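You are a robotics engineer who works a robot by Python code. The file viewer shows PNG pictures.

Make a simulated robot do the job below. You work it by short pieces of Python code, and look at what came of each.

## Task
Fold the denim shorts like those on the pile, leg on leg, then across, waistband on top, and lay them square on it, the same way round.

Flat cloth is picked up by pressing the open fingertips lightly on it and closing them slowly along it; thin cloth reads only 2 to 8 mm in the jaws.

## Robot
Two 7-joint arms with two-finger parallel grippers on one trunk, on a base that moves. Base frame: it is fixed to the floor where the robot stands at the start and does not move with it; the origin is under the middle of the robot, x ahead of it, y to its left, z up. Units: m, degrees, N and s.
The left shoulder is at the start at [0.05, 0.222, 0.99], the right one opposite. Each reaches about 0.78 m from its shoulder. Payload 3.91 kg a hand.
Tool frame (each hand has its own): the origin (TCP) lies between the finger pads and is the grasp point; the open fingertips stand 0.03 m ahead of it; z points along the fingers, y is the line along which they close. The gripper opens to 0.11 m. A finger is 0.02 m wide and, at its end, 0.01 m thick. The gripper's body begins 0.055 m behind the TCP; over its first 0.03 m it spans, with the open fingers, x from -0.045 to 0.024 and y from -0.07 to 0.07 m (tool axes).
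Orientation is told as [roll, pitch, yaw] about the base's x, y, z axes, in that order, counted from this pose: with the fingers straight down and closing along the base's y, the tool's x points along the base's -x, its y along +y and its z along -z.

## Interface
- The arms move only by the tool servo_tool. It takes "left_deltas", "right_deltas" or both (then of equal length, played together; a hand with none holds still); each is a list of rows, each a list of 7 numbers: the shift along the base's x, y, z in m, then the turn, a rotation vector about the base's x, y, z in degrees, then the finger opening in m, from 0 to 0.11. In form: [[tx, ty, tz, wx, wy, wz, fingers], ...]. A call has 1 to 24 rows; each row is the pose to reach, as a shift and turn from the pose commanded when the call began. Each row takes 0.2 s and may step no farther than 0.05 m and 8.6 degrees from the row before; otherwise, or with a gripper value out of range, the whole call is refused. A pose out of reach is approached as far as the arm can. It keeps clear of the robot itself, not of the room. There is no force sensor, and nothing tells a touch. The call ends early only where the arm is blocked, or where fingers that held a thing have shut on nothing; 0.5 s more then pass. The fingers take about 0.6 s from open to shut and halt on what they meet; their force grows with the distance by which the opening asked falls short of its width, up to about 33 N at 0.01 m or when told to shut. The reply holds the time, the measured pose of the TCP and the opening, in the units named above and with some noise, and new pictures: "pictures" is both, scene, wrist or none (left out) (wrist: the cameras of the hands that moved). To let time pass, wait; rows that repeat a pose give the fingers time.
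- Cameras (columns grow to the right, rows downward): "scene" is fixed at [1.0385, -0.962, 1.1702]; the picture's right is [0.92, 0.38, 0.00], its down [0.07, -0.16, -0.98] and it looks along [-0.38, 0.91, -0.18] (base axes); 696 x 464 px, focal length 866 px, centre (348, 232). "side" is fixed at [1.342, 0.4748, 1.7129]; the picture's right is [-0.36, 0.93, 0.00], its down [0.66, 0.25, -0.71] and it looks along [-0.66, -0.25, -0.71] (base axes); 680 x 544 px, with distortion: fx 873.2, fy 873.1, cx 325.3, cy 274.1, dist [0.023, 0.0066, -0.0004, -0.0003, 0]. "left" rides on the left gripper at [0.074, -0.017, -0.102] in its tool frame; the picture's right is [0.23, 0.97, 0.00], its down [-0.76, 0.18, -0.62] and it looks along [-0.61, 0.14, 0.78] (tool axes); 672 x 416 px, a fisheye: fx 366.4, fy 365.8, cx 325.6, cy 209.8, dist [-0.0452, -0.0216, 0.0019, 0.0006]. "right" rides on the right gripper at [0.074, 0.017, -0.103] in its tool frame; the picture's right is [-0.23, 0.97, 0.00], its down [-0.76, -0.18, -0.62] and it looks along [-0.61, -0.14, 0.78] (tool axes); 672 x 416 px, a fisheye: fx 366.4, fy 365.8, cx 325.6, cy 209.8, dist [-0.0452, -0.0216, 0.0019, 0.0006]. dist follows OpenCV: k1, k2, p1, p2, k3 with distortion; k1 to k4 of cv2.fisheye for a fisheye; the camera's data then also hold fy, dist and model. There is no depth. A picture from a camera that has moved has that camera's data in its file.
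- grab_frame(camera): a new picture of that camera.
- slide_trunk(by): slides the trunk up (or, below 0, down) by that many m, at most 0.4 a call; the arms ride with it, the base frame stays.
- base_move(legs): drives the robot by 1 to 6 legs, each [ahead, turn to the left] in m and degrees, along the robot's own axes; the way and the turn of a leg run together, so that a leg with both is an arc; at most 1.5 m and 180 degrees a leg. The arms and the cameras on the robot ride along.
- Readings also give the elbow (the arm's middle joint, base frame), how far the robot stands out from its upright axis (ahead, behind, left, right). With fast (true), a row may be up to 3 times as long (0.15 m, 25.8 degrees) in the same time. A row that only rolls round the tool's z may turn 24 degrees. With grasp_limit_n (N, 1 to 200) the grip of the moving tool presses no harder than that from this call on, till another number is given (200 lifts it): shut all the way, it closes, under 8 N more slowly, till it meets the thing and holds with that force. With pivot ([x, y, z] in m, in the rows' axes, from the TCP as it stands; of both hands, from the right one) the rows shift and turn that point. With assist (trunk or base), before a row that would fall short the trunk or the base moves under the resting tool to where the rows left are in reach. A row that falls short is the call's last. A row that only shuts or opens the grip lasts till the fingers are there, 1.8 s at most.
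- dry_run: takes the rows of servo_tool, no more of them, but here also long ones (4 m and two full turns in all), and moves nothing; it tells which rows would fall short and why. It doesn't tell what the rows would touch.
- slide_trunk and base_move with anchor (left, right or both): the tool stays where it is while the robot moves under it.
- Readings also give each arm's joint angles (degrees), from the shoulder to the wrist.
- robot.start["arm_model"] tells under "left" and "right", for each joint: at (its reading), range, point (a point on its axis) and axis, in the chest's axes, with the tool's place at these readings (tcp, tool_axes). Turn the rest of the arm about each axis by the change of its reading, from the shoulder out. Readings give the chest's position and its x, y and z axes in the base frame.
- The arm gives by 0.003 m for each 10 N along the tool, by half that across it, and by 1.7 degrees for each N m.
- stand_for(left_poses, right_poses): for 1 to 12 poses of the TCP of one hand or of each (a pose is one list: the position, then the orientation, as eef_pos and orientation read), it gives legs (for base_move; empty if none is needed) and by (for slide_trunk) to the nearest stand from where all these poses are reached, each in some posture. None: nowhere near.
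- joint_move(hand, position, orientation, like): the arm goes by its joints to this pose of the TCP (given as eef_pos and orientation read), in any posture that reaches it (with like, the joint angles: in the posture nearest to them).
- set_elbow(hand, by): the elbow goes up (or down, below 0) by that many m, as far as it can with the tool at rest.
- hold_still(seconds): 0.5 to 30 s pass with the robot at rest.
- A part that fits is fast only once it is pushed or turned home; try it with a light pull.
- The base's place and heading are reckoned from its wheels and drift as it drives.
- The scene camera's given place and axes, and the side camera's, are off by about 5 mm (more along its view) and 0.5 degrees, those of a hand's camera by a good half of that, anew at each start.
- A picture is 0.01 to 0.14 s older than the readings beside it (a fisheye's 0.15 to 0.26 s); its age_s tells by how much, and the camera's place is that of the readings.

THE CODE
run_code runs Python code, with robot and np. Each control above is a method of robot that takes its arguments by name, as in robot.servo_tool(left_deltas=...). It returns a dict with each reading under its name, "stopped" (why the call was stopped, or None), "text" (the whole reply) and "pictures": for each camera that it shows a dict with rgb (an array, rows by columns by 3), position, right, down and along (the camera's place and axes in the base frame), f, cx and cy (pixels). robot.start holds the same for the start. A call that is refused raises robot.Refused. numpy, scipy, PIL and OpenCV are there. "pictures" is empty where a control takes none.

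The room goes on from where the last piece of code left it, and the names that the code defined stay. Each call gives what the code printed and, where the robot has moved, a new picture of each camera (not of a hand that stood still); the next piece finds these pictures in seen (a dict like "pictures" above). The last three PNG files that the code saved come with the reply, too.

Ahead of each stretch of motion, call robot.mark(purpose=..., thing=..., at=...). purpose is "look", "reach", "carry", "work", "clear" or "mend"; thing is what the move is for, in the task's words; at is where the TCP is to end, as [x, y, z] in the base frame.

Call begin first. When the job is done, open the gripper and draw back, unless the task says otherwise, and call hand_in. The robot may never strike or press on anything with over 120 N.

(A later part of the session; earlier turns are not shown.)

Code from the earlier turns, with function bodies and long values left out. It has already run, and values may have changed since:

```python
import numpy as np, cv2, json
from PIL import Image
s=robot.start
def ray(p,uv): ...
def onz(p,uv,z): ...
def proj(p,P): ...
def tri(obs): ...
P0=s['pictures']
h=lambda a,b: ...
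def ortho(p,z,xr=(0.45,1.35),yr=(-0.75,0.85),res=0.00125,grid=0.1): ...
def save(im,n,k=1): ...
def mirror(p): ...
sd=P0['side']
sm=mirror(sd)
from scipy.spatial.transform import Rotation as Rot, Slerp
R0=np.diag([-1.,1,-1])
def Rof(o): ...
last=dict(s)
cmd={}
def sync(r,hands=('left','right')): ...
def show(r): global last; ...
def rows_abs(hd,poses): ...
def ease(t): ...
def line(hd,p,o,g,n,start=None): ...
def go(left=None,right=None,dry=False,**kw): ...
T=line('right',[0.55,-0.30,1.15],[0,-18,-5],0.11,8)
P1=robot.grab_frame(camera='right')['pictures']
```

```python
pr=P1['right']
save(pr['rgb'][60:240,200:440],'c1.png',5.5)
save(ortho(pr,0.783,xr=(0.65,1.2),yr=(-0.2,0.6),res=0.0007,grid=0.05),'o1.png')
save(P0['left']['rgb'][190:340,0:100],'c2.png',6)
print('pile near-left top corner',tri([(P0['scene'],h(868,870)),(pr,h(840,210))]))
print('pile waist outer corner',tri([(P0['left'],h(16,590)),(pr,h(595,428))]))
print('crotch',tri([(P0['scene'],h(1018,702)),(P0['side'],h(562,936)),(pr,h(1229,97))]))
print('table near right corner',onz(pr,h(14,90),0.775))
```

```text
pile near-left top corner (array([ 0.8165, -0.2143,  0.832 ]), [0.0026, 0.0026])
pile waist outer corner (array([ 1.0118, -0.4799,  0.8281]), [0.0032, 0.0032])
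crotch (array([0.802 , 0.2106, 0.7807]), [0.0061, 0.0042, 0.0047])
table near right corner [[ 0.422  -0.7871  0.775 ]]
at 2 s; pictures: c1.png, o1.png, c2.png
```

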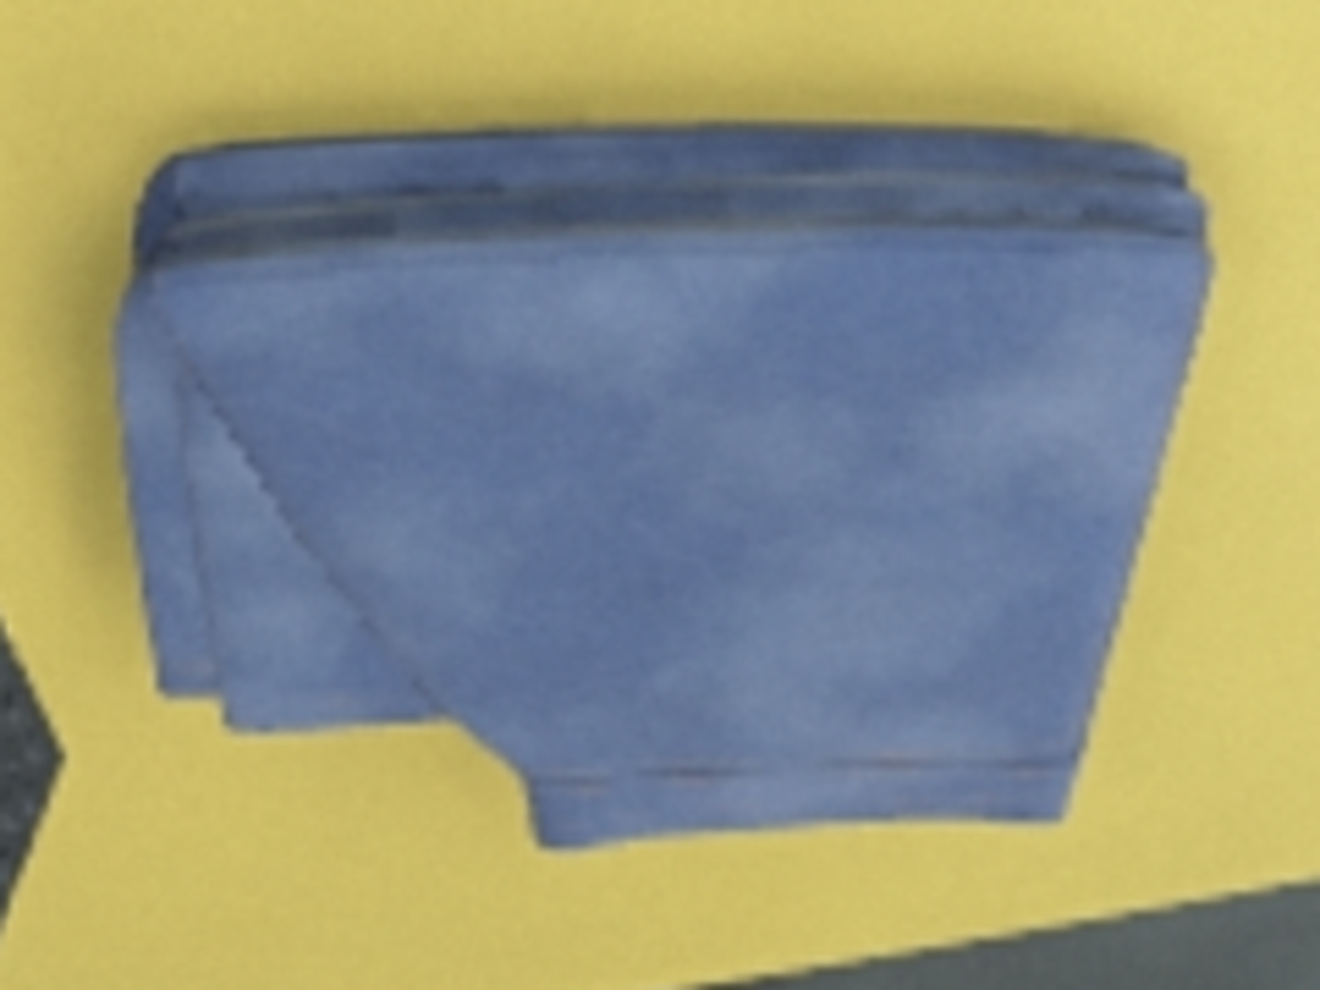

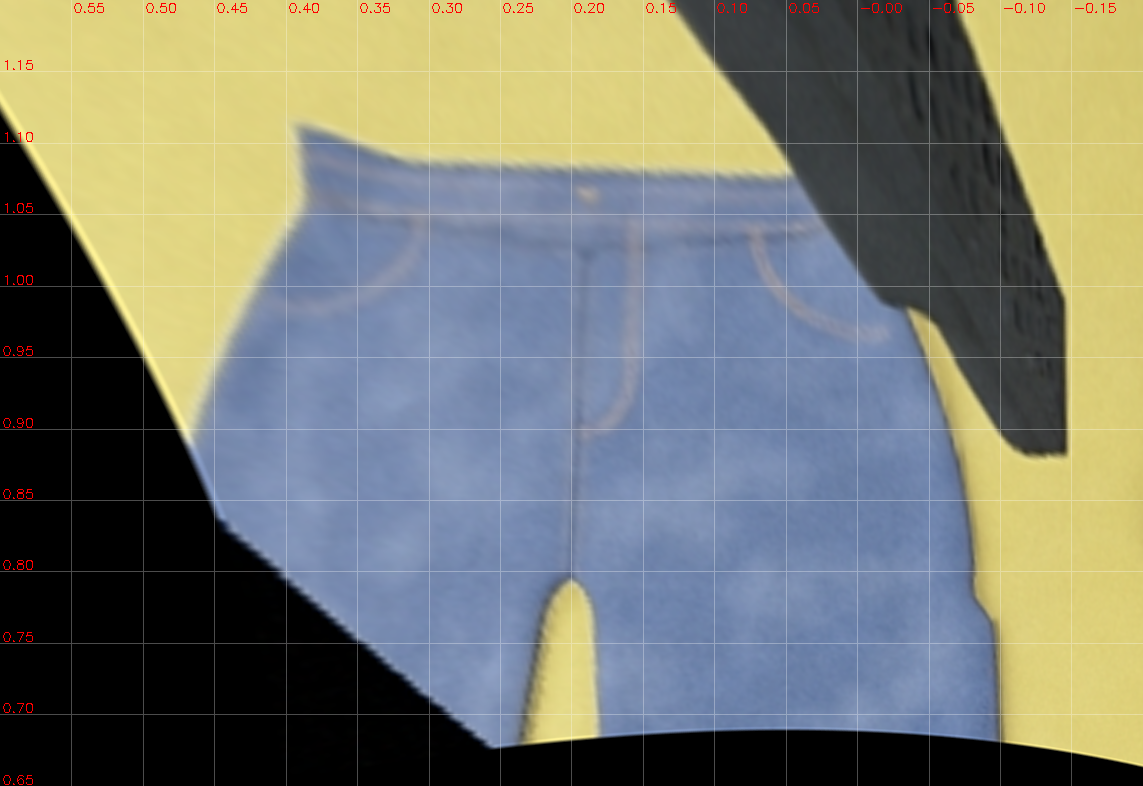

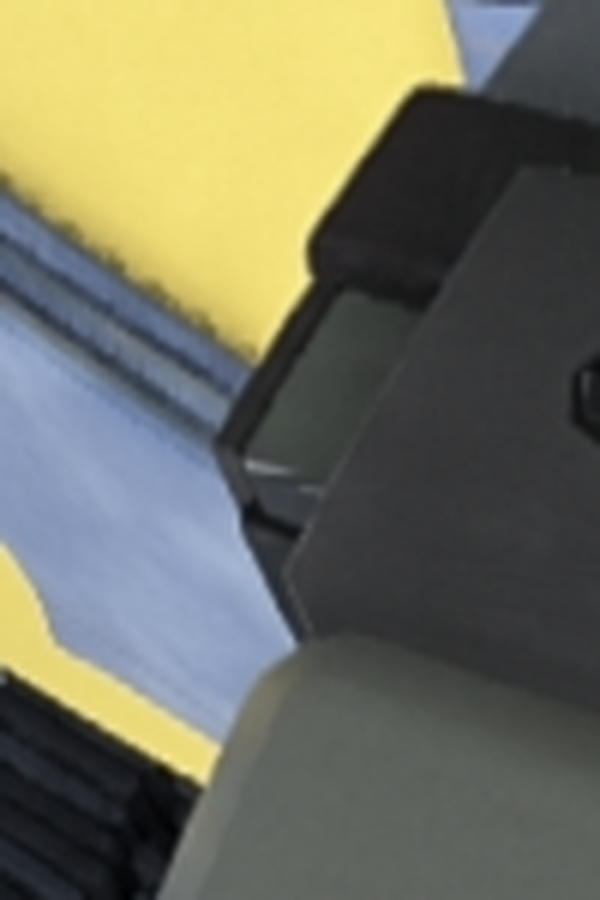

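```python
from scipy.optimize import least_squares
AM=s['arm_model']
def fk(hd,q):
    m=AM[hd];R=np.eye(3);t=np.zeros(3);pts=[]
    for i in range(7):
        p=np.array(m['point'][i]);a=np.array(m['axis'][i]);a=a/np.linalg.norm(a)
        pts.append(R@p+t)
        Ri=Rot.from_rotvec(a*np.radians(q[i]-m['at'][i])).as_matrix()
        t=R@(p-Ri@p)+t;R=R@Ri
    return R@np.array(m['tcp'])+t,R@np.array(m['tool_axes']).T,np.array(pts)
p,R,pts=fk('right',last['right_joint angles']);print(p+[0,0,0.99],Rot.from_matrix(R@R0).as_euler('xyz',degrees=True))
def tolocal(B,p,r):
    Z=Rot.from_euler('z',-B[2],degrees=True)
    return Z.apply(np.array(p)-[B[0],B[1],B[3]]),Z*r
def ik(hd,p,r,q0,w=0.0004):
    rg=np.array(AM[hd]['range']);Rt=r.as_matrix()@R0
    def f(q):
        a,R,_=fk(hd,q)
        return np.r_[(a-p)*10,Rot.from_matrix(R@Rt.T).as_rotvec()*2,w*(q-q0)*0.3]
    o=least_squares(f,np.clip(q0,rg[:,0]+3.1,rg[:,1]-3.1),bounds=(rg[:,0]+3,rg[:,1]-3),max_nfev=60)
    return o.x,np.linalg.norm(o.fun[:3])/10,np.degrees(np.linalg.norm(o.fun[3:6])/2)
def sols(hd,B,p,r,n=14):
    pl,rl=tolocal(B,p,r);rg=np.array(AM[hd]['range']);out=[];rs=np.random.RandomState(0)
    for i in range(n):
        q0=rs.uniform(rg[:,0],rg[:,1]);q0[1]=rs.uniform(-10,70);q0[0]=rs.uniform(50,140)
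        q,e,ea=ik(hd,pl,rl,q0,w=0.00002)
        if e<0.002 and ea<1: out.append((q.round(),fk(hd,q)[2][3].round(3)))
    return out
print('waist column front',[ (lambda d,o:o+d*((0-o[1])/d[1]))(ray(P0['scene'],uv)[0],P0['scene']['position']) for uv in[(11,285),(8,348),(90,190)]])
AX=-3.0
def Q(yaw,flip,fw=0):
    # flip>0: fingers lean to +y (wrist at -y); fw>0: fingers lean to +x
    return Rot.from_euler('z',AX,degrees=True)*Rot.from_euler('y',-fw,degrees=True)*Rot.from_euler('x',flip,degrees=True)*Rot.from_euler('z',yaw,degrees=True)
B1=(0.43,0.27,12,1.06);B2=(0.43,0.27,-30,1.06)
for n,hd,B,p,r in[('near start +90','right',B1,(0.68,0.512,0.807),Q(90,5)),('near start -90','right',B1,(0.68,0.512,0.807),Q(-90,5)),
  ('near end +90','right',B2,(0.65,-0.07,0.82),Q(90,40)),('near end -90','right',B2,(0.65,-0.07,0.82),Q(-90,40)),
  ('far start -90','left',B2,(1.04,0.39,0.805),Q(-90,-35)),('far start +90','left',B2,(1.04,0.39,0.805),Q(90,-35)),
  ('far end -90','left',B2,(1.02,0.02,0.82),Q(-90,0,25)),('far end +90','left',B2,(1.02,0.02,0.82),Q(90,0,25))]:
    print(n)
    for q,e in sols(hd,B,p,r)[:7]: print('   ',q,e)
```

```text
[ 0.55   -0.3     1.1495] [ -0.0553 -18.0432  -4.7627]
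waist column front [array([0.1025, 0.    , 0.8654]), array([0.0879, 0.    , 0.7665]), array([0.2561, 0.    , 1.0146])]
near start +90
    [  98.  -20. -108.   84.  -82.   66. -153.] [ 0.322 -0.103  0.03 ]
    [ 79. -17. -93.  84.  77. -85.  26.] [ 0.324 -0.118 -0.056]
    [  91.  -18. -103.   84.   90.  -72.   27.] [ 0.326 -0.11   0.002]
    [  61.  -18.  -78.   84.   57. -101.   19.] [ 0.293 -0.112 -0.132]
    [  74.  -17.  -89.   84. -108.   89. -156.] [ 0.319 -0.118 -0.076]
    [  54.  -20.  -72.   84.   48. -107.   14.] [ 0.274 -0.104 -0.158]
    [ 84. -17. -97.  84.  82. -80.  27.] [ 0.327 -0.116 -0.033]
near start -90
    [  78.  -17.  -92.   84.   76.  -85. -155.] [ 0.323 -0.118 -0.059]
    [ 85. -17. -98.  84. -97.  79.  27.] [ 0.327 -0.116 -0.029]
    [  70.  -17.  -86.   84.   68.  -93. -157.] [ 0.313 -0.118 -0.093]
    [  72.  -17.  -87.   84. -111.   91.   24.] [ 0.315 -0.118 -0.087]
    [  79.  -17.  -93.   84. -102.   84.   26.] [ 0.324 -0.118 -0.054]
    [ 84. -17. -97.  84. -97.  79.  27.] [ 0.327 -0.116 -0.031]
    [  76.  -17.  -91.   84. -106.   87.   25.] [ 0.321 -0.118 -0.067]
near end +90
    [ 47.  58. -54. 106. 108. -85. -77.] [ 0.185 -0.466 -0.108]
    [ 114.   52. -141.  106.  -33.   54.   78.] [ 0.232 -0.449  0.065]
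    [ 110.   55. -135.  106.  -38.   56.   82.] [ 0.227 -0.457  0.049]
    [ 70.  62. -83. 106. 118. -73. -82.] [ 0.197 -0.477 -0.05 ]
    [ 46.  57. -53. 106. 108. -85. -77.] [ 0.184 -0.465 -0.111]
near end -90
    [ 62.  62. -73. 106. 115. -77. 100.] [ 0.193 -0.475 -0.069]
    [ 82.  62. -98. 106. -57.  68. -85.] [ 0.204 -0.476 -0.025]
    [ 53.  60. -62. 106. -69.  81. -78.] [ 0.188 -0.47  -0.091]
    [ 81.  62. -97. 106. 123. -69.  95.] [ 0.203 -0.477 -0.027]
    [ 51.  59. -58. 106. 110. -83. 102.] [ 0.187 -0.469 -0.098]
far start -90
    [103.   7. 126.  80.  90.  85.  34.] [0.339 0.274 0.053]
    [111.  14. 138.  80.  77.  74.  35.] [0.322 0.307 0.087]
    [ 45.  73. -51.  80. 111. -68. -68.] [ 0.132  0.502 -0.064]
    [ 107.   72. -133.   79.  -41.   53.  100.] [0.155 0.501 0.018]
    [  81.   -2.   98.   79.  -61. -108. -140.] [ 0.344  0.232 -0.048]
    [  87.   -1.  105.   79.  -68. -102. -143.] [ 0.347  0.237 -0.022]
    [  99.    5.  122.   79.  -86.  -89. -146.] [0.343 0.264 0.038]
far start +90
    [ 24.  57. -10.  79. -91.  86. -65.] [ 0.135  0.471 -0.141]
    [ 105.    9.  129.   80.   86.   82. -146.] [0.336 0.282 0.062]
    [ 35.  69. -36.  80. 105. -73. 113.] [ 0.131  0.496 -0.086]
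    [107.  11. 133.  80. -98. -78.  34.] [0.33  0.293 0.074]
    [ 80.  76. -96.  79. -55.  59. -73.] [ 0.142  0.506 -0.019]
    [ 52.  74. -61.  79. -65.  66. -69.] [ 0.134  0.504 -0.052]
    [  89.   -0.  108.   80.  -71. -101.   37.] [ 0.348  0.24  -0.013]
far end -90
    [ 76.   4. -74.  49.  46. -83. -19.] [ 0.34   0.224 -0.069]
    [  91.    4. -109.   49.   78.  -69.  -12.] [ 0.348  0.222 -0.003]
    [ 58. -14. -15.  49. -13. -91. -44.] [ 0.303  0.145 -0.137]
    [ 80.   5. -85.  49.  56. -79. -16.] [ 0.344  0.228 -0.048]
    [ 83.   5. -91.  49.  62. -77. -14.] [ 0.346  0.228 -0.036]
    [ 73.   3. -68.  49.  40. -85. -21.] [ 0.338  0.22  -0.079]
    [ 57. -20.  -2.  49. 154.  89. 130.] [ 0.295  0.12  -0.136]
far end +90
    [ 74.   3. -70.  49.  42. -84. 160.] [ 0.339  0.222 -0.076]
    [  85.    5.  -96.   49. -114.   75.  -14.] [ 0.347  0.228 -0.028]
    [  68.    1.  -56.   49. -151.   88.  -26.] [ 0.331  0.209 -0.099]
    [ 57. -19.  -4.  49. -24. -89. 131.] [ 0.296  0.122 -0.136]
    [ 100.   -2. -133.   49.  -78.   58.  -12.] [0.345 0.198 0.037]
    [ 86.   5. -97.  49.  67. -74. 167.] [ 0.347  0.227 -0.025]
    [ 71.   2. -63.  49.  36. -86. 157.] [ 0.335  0.216 -0.088]
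at 2 s; pictures: none, as the robot has not moved
```

```python
print('bench leg behind',onz(sd,h(945,205),0))
def drive(B,legs,n=1):
    x,y,t=B[:3];t=np.radians(t);out=[]
    for L,A in legs:
        A=np.radians(A)
        for i in range(n):
            l,a=L/n,A/n
            c=l if abs(a)<1e-6 else 2*l/a*np.sin(a/2)
            x+=c*np.cos(t+a/2);y+=c*np.sin(t+a/2);t+=a;out.append((x,y,np.degrees(t)))
    return np.array(out)
o=least_squares(lambda v:np.r_[drive((0,0,0),[(v[0],v[1]),(v[2],12-v[1])])[-1][:2]-[0.425,0.275],0.01*(v[0]-v[2]*1.2)],[0.3,55,0.25]);v=o.x
LEGS=[[round(v[0],3),round(v[1],1)],[round(v[2],3),round(12-v[1],1)]];print(LEGS);print(drive((0,0,0),LEGS,3))
O=np.array([0.6135,0.219,0]);ZT=0.777
ea=np.array([np.cos(np.radians(AX)),np.sin(np.radians(AX)),0]);eb=np.array([-ea[1],ea[0],0]);ez=np.array([0,0,1.])
def S(a,b,hh): return O+a*ea+b*eb+(ZT+hh)*ez
CH=1.09
B1=(0.425,0.275,12,CH);B2=(0.425,0.275,-30,CH)
def chain(hd,items,q):
    for n,B,p,r in items:
        pl,rl=tolocal(B,p,r);q,e,a=ik(hd,pl,rl,np.array(q,float));pts=fk(hd,q)[2]
        print(f'{n:10s}',pl.round(3),q.round(),f'err {e:.4f} {a:.1f}','elb',pts[3].round(2),'wr',pts[5].round(2))
    return q
chain('right',[('pre',B1,S(0.04,0.297,0.12),Q(-90,0)),('g',B1,S(0.04,0.297,0.03),Q(-90,0)),('lift',B1,S(0.07,0.27,0.16),Q(-90,10)),
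 ('mid',B2,S(0.07,0.05,0.23),Q(-90,25)),('3/4',B2,S(0.07,-0.17,0.19),Q(-90,35)),('end',B2,S(0.07,-0.29,0.04),Q(-90,45))],[98,-20,-108,84,-82,66,27])
chain('left',[('ready',B2,S(0.40,0.23,0.17),Q(90,-30)),('g',B2,S(0.43,0.195,0.03),Q(90,-30)),('1/4',B2,S(0.40,0.13,0.13),Q(90,-20,5)),
 ('mid',B2,S(0.40,0.0,0.17),Q(90,-10,12)),('3/4',B2,S(0.40,-0.13,0.12),Q(90,0,20)),('end',B2,S(0.40,-0.185,0.04),Q(90,8,25))],[80,70,-96,79,-55,59,-73])
```

```text
bench leg behind [[-1.2215  0.0359  0.    ]]
[[np.float64(0.287), np.float64(60.3)], [np.float64(0.24), np.float64(-48.3)]]
[[ 0.0937  0.0166 20.1   ]
 [ 0.176   0.0644 40.2   ]
 [ 0.2369  0.1376 60.3   ]
 [ 0.2857  0.2006 44.2   ]
 [ 0.3501  0.2477 28.1   ]
 [ 0.425   0.275  12.    ]]
pre        [ 0.288  0.183 -0.193] [ 98. -20. -97.  82. -81.  82.  25.] err 0.0000 0.0 elb [ 0.32 -0.1   0.04] wr [ 0.29  0.18 -0.  ]
g          [ 0.288  0.183 -0.283] [ 79. -20. -99.  79. -99.  83.  25.] err 0.0000 0.0 elb [ 0.32 -0.1  -0.05] wr [ 0.29  0.18 -0.09]
lift       [ 0.31   0.149 -0.153] [ 90.  -7. -84.  95. -94.  87.  27.] err 0.0000 0.0 elb [ 0.34 -0.17  0.  ] wr [0.3  0.12 0.03]
mid        [ 0.231  0.122 -0.083] [ 86.   1. -69. 112. -83.  86.  -5.] err 0.0000 0.0 elb [ 0.35 -0.21 -0.01] wr [0.27 0.05 0.09]
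3/4        [ 0.331 -0.074 -0.123] [ 67.  43. -56. 118. -72.  88. -43.] err 0.0000 0.0 elb [ 0.27 -0.41 -0.08] wr [ 0.38 -0.17  0.03]
end        [ 0.385 -0.181 -0.273] [ 47.  53. -56.  94. -70.  84. -85.] err 0.0000 0.0 elb [ 0.2  -0.45 -0.12] wr [ 0.45 -0.3  -0.14]
ready      [ 0.443  0.432 -0.143] [ 93.  82. -89.  85. -64.  79. -61.] err 0.0000 0.0 elb [0.11 0.51 0.  ] wr [0.4  0.52 0.02]
g          [ 0.486  0.415 -0.283] [ 76.  70. -94.  73. -60.  60. -72.] err 0.0000 0.0 elb [ 0.17  0.49 -0.03] wr [ 0.44  0.5  -0.12]
1/4        [ 0.489  0.343 -0.183] [ 91.  69. -92.  93. -81.  70. -41.] err 0.0000 0.0 elb [0.17 0.49 0.  ] wr [ 0.45  0.39 -0.01]
mid        [ 0.548  0.227 -0.143] [ 98.  45. -95.  88. -92.  78. -21.] err 0.0000 0.0 elb [0.27 0.42 0.03] wr [0.5  0.24 0.04]
3/4        [ 0.607  0.112 -0.193] [  94.   15. -101.   64. -101.   78.  -12.] err 0.0000 0.0 elb [0.34 0.28 0.02] wr [ 0.55  0.08 -0.01]
end        [ 0.632  0.063 -0.273] [  83.   -8. -107.   30. -106.   75.  -17.] err 0.0000 0.0 elb [ 0.34  0.16 -0.04] wr [ 0.57  0.   -0.1 ]
at 2 s; pictures: none, as the robot has not moved
```

```python
o=least_squares(lambda v:np.r_[drive((0,0,0),[(v[0],v[1]),(v[2],17-v[1])])[-1][:2]-[0.42,0.275],0.01*(v[0]-v[2]*1.2)],[0.3,55,0.25]);v=o.x
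LEGS=[[round(float(v[0]),3),round(float(v[1]),1)],[round(float(v[2]),3),round(float(17-v[1]),1)]];print(LEGS)
robot.mark(purpose='reach',thing='denim shorts',at=[0.443,0.432,1.0])
r=robot.slide_trunk(by=0.10);show(r)
pl,rl=tolocal(B2,S(0.40,0.23,0.22),Q(90,-30));pl=pl+[0,0,CH]
print(pl,rl.as_euler('xyz',degrees=True))
try:
    r=robot.joint_move(hand='left',position=[float(x) for x in pl],orientation=[float(x) for x in rl.as_euler('xyz',degrees=True)],like=[93,70,-89,85,-64,79,-61]);show(r);sync(r)
except robot.Refused as e: print('refused',e)
```

```text
[[0.284, 58.6], [0.237, -41.6]]
stopped: None t 4.1
left [0.3128, 0.2553, 1.1796] [0.0, 0.1, 0.1] gap 0.11 J [-11.4, 130.9, 48.1, 105.7, -41.2, 103.3, -136.1] elb [0.104, 0.437, 1.289]
right [0.5498, -0.3001, 1.249] [0.0, -18.1, -5.0] gap 0.11 J [135.9, 26.3, -114.0, 41.6, -67.1, 101.9, -163.1] elb [0.247, -0.338, 1.281]
base [-0.0026, 0.0013, 0.3] chest [0.0001, 0.0, 1.0895] [-0.332, 0.15]
[0.4432 0.4323 0.997 ] [  0.  30. 117.]
stopped: None t 8.2
left [0.4433, 0.4325, 0.9969] [0.0, 29.9, 116.8] gap 0.11 J [94.7, 80.4, -82.0, 83.5, -65.0, 86.9, -57.9] elb [0.119, 0.512, 1.099]
right [0.5494, -0.3001, 1.2497] [0.0, -18.1, -4.9] gap 0.11 J [135.7, 26.6, -113.2, 41.9, -67.7, 102.0, -162.9] elb [0.247, -0.339, 1.281]
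base [-0.0026, 0.0013, 0.3] chest [-0.0, -0.0, 1.0903] [-0.332, 0.15]
at 8 s; pictures: scene, right, left, side
```

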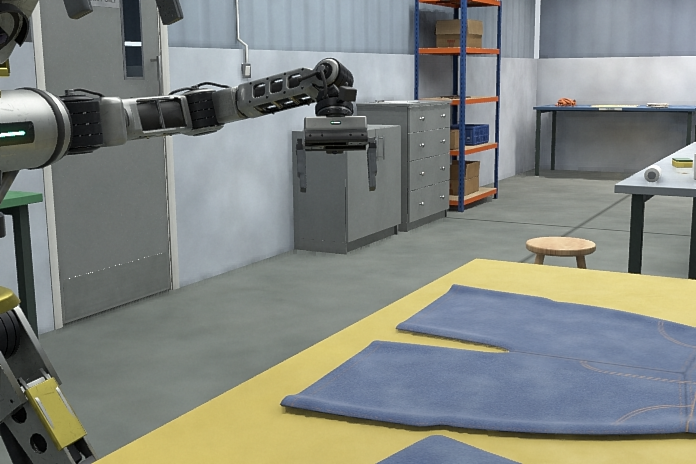

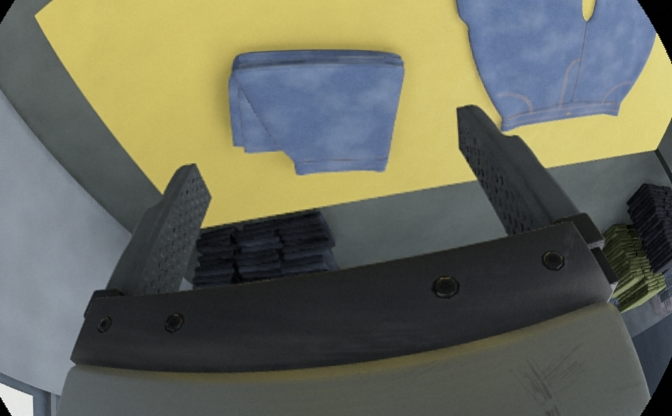

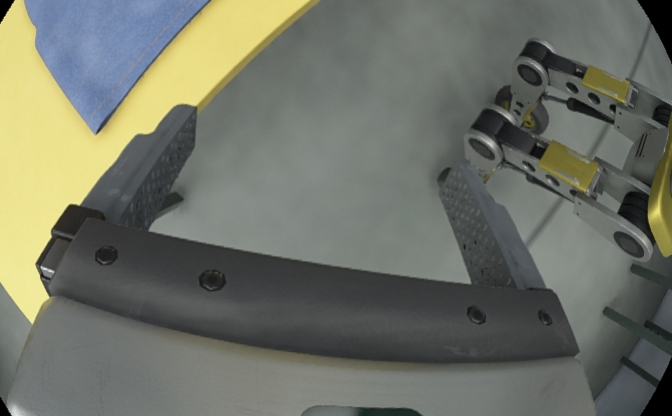

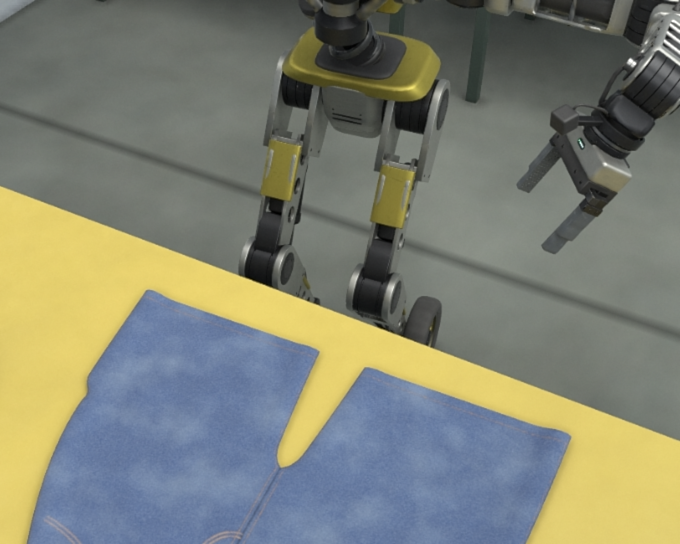

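```python
P2=dict(seen)
def ony(p,uv,y):
    d=ray(p,uv)[0];o=p['position'];return o+d*((y-o[1])/d[1])
print([ony(P2['scene'],uv,0.14).round(3) for uv in[(19,300),(25,325),(52,378)]])
robot.mark(purpose='reach',thing='denim shorts',at=[0.72,0.82,1.0])
r=robot.base_move(legs=LEGS);show(r);sync(r);print(r['text'])
```

```text
[array([-0.018,  0.14 ,  0.796]), array([-0.009,  0.14 ,  0.754]), array([0.042, 0.14 , 0.666])]
stopped: stopped in leg 2: the robot was blocked (the scanner: something stands in the base's way); the commanded pose is now the measured one t 16.8
left [0.5269, 0.8485, 0.9973] [-0.1, 29.7, 146.8] gap 0.11 J [94.6, 80.3, -81.7, 83.6, -65.3, 87.1, -57.7] elb [0.206, 0.755, 1.099]
right [0.9853, 0.2672, 1.2498] [0.0, -18.1, 25.1] gap 0.11 J [135.6, 26.5, -113.1, 41.7, -67.8, 102.1, -163.0] elb [0.743, 0.083, 1.281]
base [0.3594, 0.2524, 30.2] chest [0.3592, 0.2521, 1.0903] [-0.332, 0.15]
time_s: 16.8
left_eef_pos: [0.5269, 0.8485, 0.9973]
left_orientation: [-0.1, 29.7, 146.8]
left_finger_gap: 0.11
left_joint angles: [94.6, 80.3, -81.7, 83.6, -65.3, 87.1, -57.7]
left_elbow: [0.206, 0.755, 1.099]
right_eef_pos: [0.9853, 0.2672, 1.2498]
right_orientation: [0.0, -18.1, 25.1]
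right_finger_gap: 0.11
right_joint angles: [135.6, 26.5, -113.1, 41.7, -67.8, 102.1, -163.0]
right_elbow: [0.743, 0.083, 1.281]
trunk travel left (down, up): [-0.332, 0.15]
robot x, y, heading: [0.3594, 0.2524, 30.2]
stands out: [0.58, 0.29, 0.57, 0.4]
chest position: [0.3592, 0.2521, 1.0903]
chest axes: [[0.866, 0.5, 0.0], [-0.5, 0.866, 0.0], [0.0, 0.0, 1.0]]
stopped in leg 2: the robot was blocked (the scanner: something stands in the base's way); the commanded pose is now the measured one
at 17 s; pictures: scene, right, left, side
```

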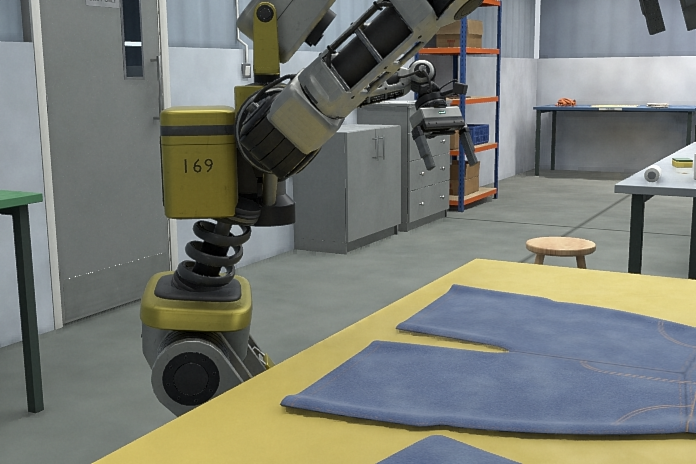

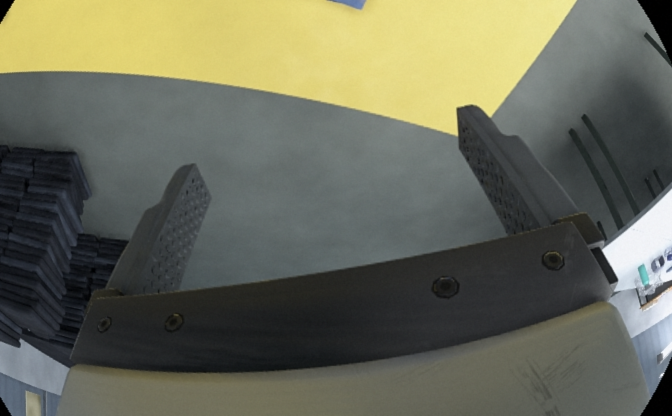

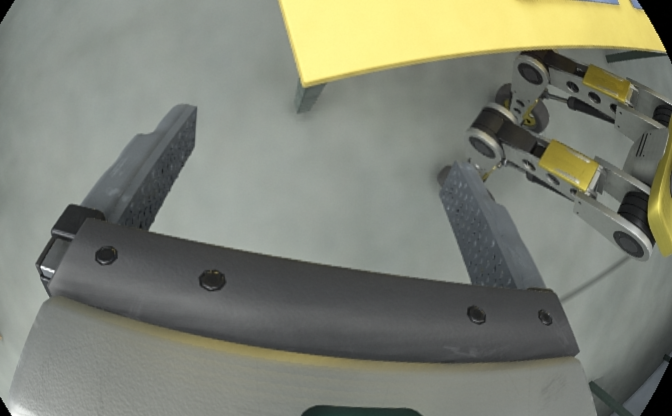

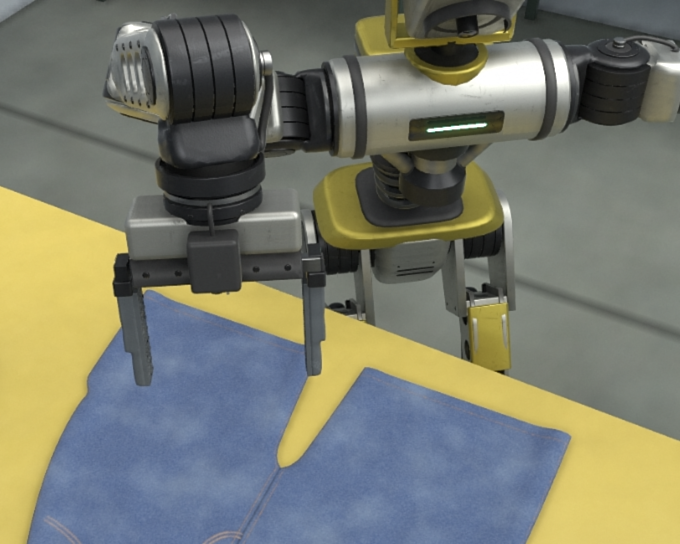

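```python
P3=dict(seen)
B1=(0.3592,0.2521,30.1,CH);B2=(0.385,0.25,-30,CH)
chain('right',[('pre',B1,S(0.04,0.32,0.12),Q(-90,-20)),('g',B1,S(0.04,0.297,0.03),Q(-90,-20)),('lift',B1,S(0.07,0.27,0.13),Q(-90,0)),
 ('hold',B1,S(0.08,0.11,0.19),Q(-90,25)),('hold',B2,S(0.08,0.11,0.19),Q(-90,25)),('mid',B2,S(0.07,0.0,0.23),Q(-90,28)),('3/4',B2,S(0.07,-0.17,0.19),Q(-90,35)),('end',B2,S(0.07,-0.29,0.04),Q(-90,45))],[98,-10,-108,84,-82,66,27])
T=line('right',S(0.04,0.315,0.125),Q(-90,-20),0.055,21)
r=go(right=T,dry=True)
if 'every row is in reach' in r['text']:
    robot.mark(purpose='reach',thing='hem corner of the denim shorts',at=[float(x) for x in S(0.04,0.297,0.03)])
    r=go(right=T,pictures='none')
```

```text
pre        [ 0.412  0.09  -0.193] [  98.  -18. -107.   54.  -68.   99.   12.] err 0.0000 0.0 elb [ 0.33 -0.11  0.03] wr [ 0.45  0.14 -0.01]
g          [ 0.399  0.071 -0.283] [  89.  -15. -113.   59.  -73.   90.   14.] err 0.0000 0.0 elb [ 0.33 -0.13 -0.01] wr [ 0.43  0.13 -0.1 ]
lift       [ 0.409  0.032 -0.183] [ 102.    8. -103.   91.  -78.   79.   23.] err 0.0000 0.0 elb [ 0.34 -0.24  0.06] wr [0.41 0.03 0.01]
hold       [ 0.33  -0.108 -0.123] [107.  56. -96. 138. -89.  66.  27.] err 0.0000 0.0 elb [ 0.23 -0.46  0.05] wr [ 0.29 -0.17  0.05]
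hold       [ 0.235  0.222 -0.123] [ 98. -14. -86.  92. -77.  67. -12.] err 0.0000 0.0 elb [ 0.33 -0.13  0.04] wr [0.27 0.15 0.05]
mid        [ 0.276  0.119 -0.083] [ 97.   8. -80. 106. -72.  71. -18.] err 0.0000 0.0 elb [ 0.34 -0.24  0.04] wr [0.32 0.04 0.08]
3/4        [ 0.353 -0.032 -0.123] [ 85.  38. -77. 111. -66.  75. -46.] err 0.0000 0.0 elb [ 0.29 -0.39 -0.02] wr [ 0.4  -0.13  0.03]
end        [ 0.407 -0.139 -0.273] [ 64.  48. -79.  90. -62.  74. -86.] err 0.0000 0.0 elb [ 0.24 -0.43 -0.09] wr [ 0.47 -0.26 -0.14]
every row is in reach
stopped: None t 21.4
left [0.5271, 0.8483, 0.997] [-0.1, 29.7, 146.8] gap 0.11 J [94.5, 80.3, -81.7, 83.6, -65.3, 87.0, -57.8] elb [0.206, 0.755, 1.099]
right [0.6697, 0.5314, 0.9016] [-0.1, -20.2, -93.1] gap 0.056 J [105.3, -19.4, -117.6, 55.5, -55.0, 93.0, 9.1] elb [0.688, 0.318, 1.154]
base [0.3594, 0.2524, 30.2] chest [0.3593, 0.252, 1.0903] [-0.332, 0.15]
at 21 s; pictures: scene, right, side
```

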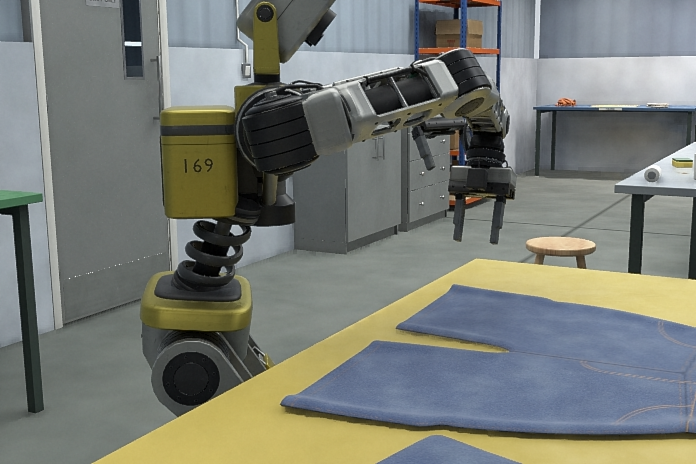

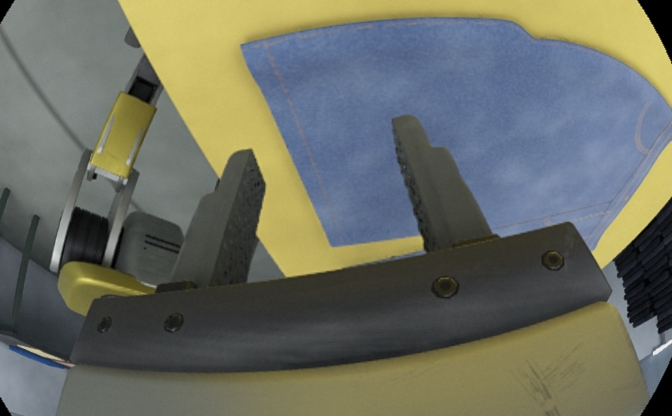

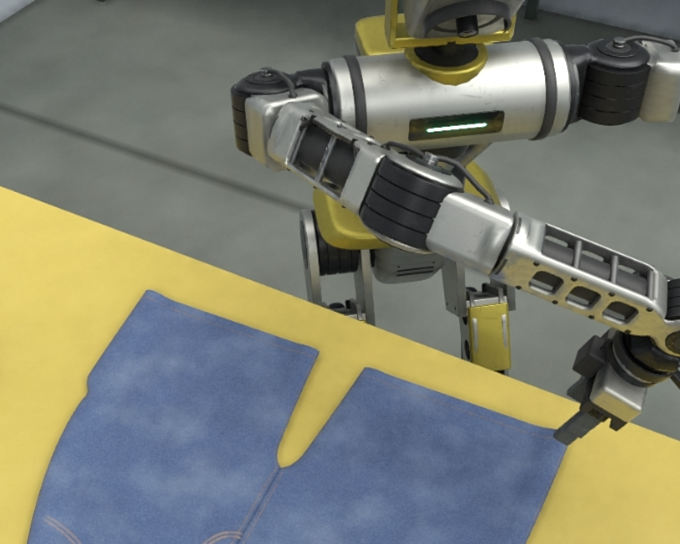

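```python
P4=dict(seen);R4=dict(last)
def tipcorners(r,hd):
    p=np.array(r[hd+'_eef_pos']);R=Rof(r[hd+'_orientation']).as_matrix()@R0;g=r[hd+'_finger_gap']/2
    return np.array([p+R@[x,sy*(g+y),0.03] for sy in(-1,1) for x,y in((-.01,0),(.01,0),(.01,.01),(-.01,.01))])
def overlay(p,pts,box,k,name,extra=None):
    x0,y0,x1,y1=box
    im=cv2.resize(p['rgb'][y0:y1,x0:x1],None,fx=k,fy=k,interpolation=cv2.INTER_CUBIC)
    for u in proj(p,pts):
        cv2.circle(im,(int((u[0]-x0+0.5)*k),int((u[1]-y0+0.5)*k)),2,(255,0,0),-1)
    if name: save(im,name)
    return im
tc=tipcorners(R4,'right')
a=overlay(P4['scene'],tc,(430,190,530,310),6,None);b=overlay(P4['side'],tc,(520,370,620,490),6,None)
save(np.hstack([a,b]),'c1.png')
overlay(P4['right'],tc,(200,0,560,270),3.5,'c2.png')
save(ortho(P4['right'],0.783,xr=(0.55,1.15),yr=(0.15,0.62),res=0.0007,grid=0.05),'o1.png')
```

```text
at 21 s; pictures: c1.png, c2.png, o1.png
```

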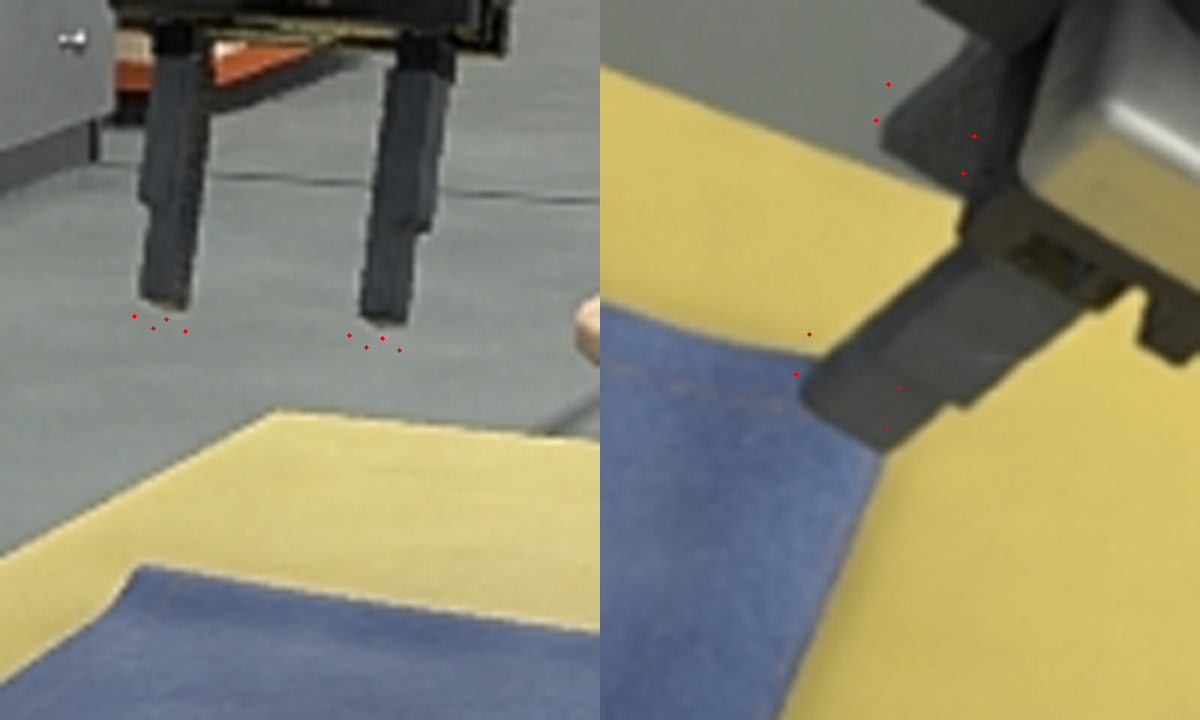

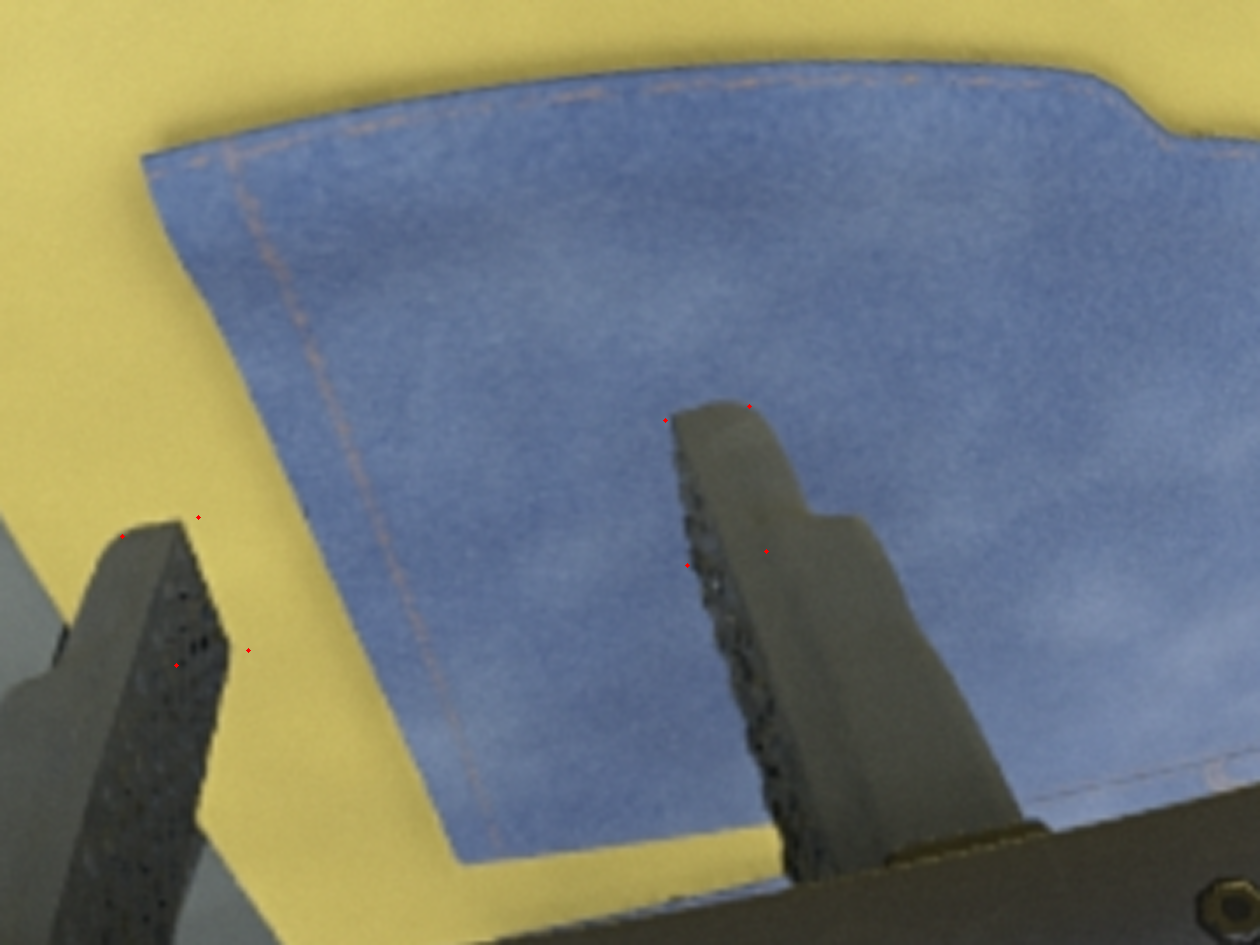

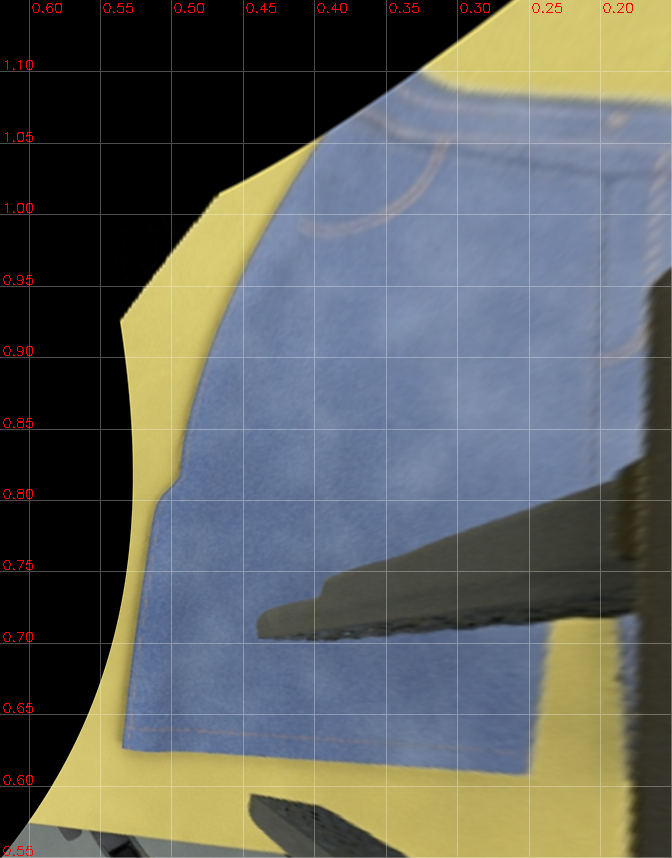

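```python
def crop(p,c,w=20,k=10):
    x0,y0=int(c[0])-w,int(c[1])-w
    im=cv2.copyMakeBorder(p['rgb'],60,60,60,60,cv2.BORDER_CONSTANT)[y0+60:y0+60+2*w,x0+60:x0+60+2*w]
    im=cv2.resize(im,None,fx=k,fy=k,interpolation=cv2.INTER_CUBIC)
    cv2.drawMarker(im,(int((c[0]-x0)*k),int((c[1]-y0)*k)),(255,0,0),cv2.MARKER_CROSS,9,1)
    return im
def sheet(items,name,cols=5,w=13,k=10):
    ims=[crop(p,c,w,k) for p,c in items]
    while len(ims)%cols: ims.append(np.zeros_like(ims[0]))
    save(np.vstack([np.hstack(ims[i:i+cols]) for i in range(0,len(ims),cols)]),name)
# name, camera id, epoch, picture, pixel
OBS=[('Lo','scene',0,P0['scene'],(453.5,285)),('Lo','side',0,P0['side'],(570.5,437)),('Lo','right',1,P4['right'],(240.6,44.9)),('Lo','left',0,P2['left'],(98,134)),('Lo','left',0,P0['left'],(441.5,271)),
('Li','right',1,P4['right'],(332.3,246.6)),('Li','scene',0,P0['scene'],(396.5,328)),('Li','side',0,P0['side'],(366,368)),('Li','left',0,P0['left'],(276.5,236)),('Li','right',0,P0['right'],(573.5,160)),
('Ri','scene',0,P0['scene'],(374,341.5)),('Ri','side',0,P0['side'],(319,352)),('Ri','left',0,P0['left'],(231.5,225)),('Ro','scene',0,P0['scene'],(281,404)),('Ro','side',0,P0['side'],(148.5,290)),
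('Ro','right',0,P0['right'],(340,192)),('Ro','left',0,P0['left'],(74,186.5)),('Cr','scene',0,P0['scene'],(509,351)),('Cr','side',0,P0['side'],(281,468)),('Cr','right',0,P1['right'],(614.5,48.5)),
('Tc','scene',0,P0['scene'],(476,258.5)),('Tc','left',0,P0['left'],(559,271)),('Tc','left',1,P3['left'],(304,84)),('Tr','right',0,P1['right'],(7,45)),('Tr','right',0,P2['right'],(35,17))]
sheet([(o[3],o[4]) for o in OBS],'c1.png')
tcl=tipcorners(last if False else {'left_eef_pos':[0.4433,0.4325,0.9969],'left_orientation':[0,29.9,116.8],'left_finger_gap':0.11},'left')
a=overlay(P2['scene'],tcl,(285,130,395,210),6,None);b=overlay(P2['side'],tcl,(505,180,615,260),6,None)
t0=np.vstack([tipcorners(s,'right'),tipcorners(s,'left')])
c=overlay(P0['scene'],t0,(100,125,260,205),6,None);d=overlay(P0['side'],t0,(150,30,260,110),6,None)
save(np.vstack([np.hstack([a,b,np.zeros((480,300,3),np.uint8)]),np.hstack([c,d])]),'c2.png')
```

```text
at 21 s; pictures: c1.png, c2.png
```

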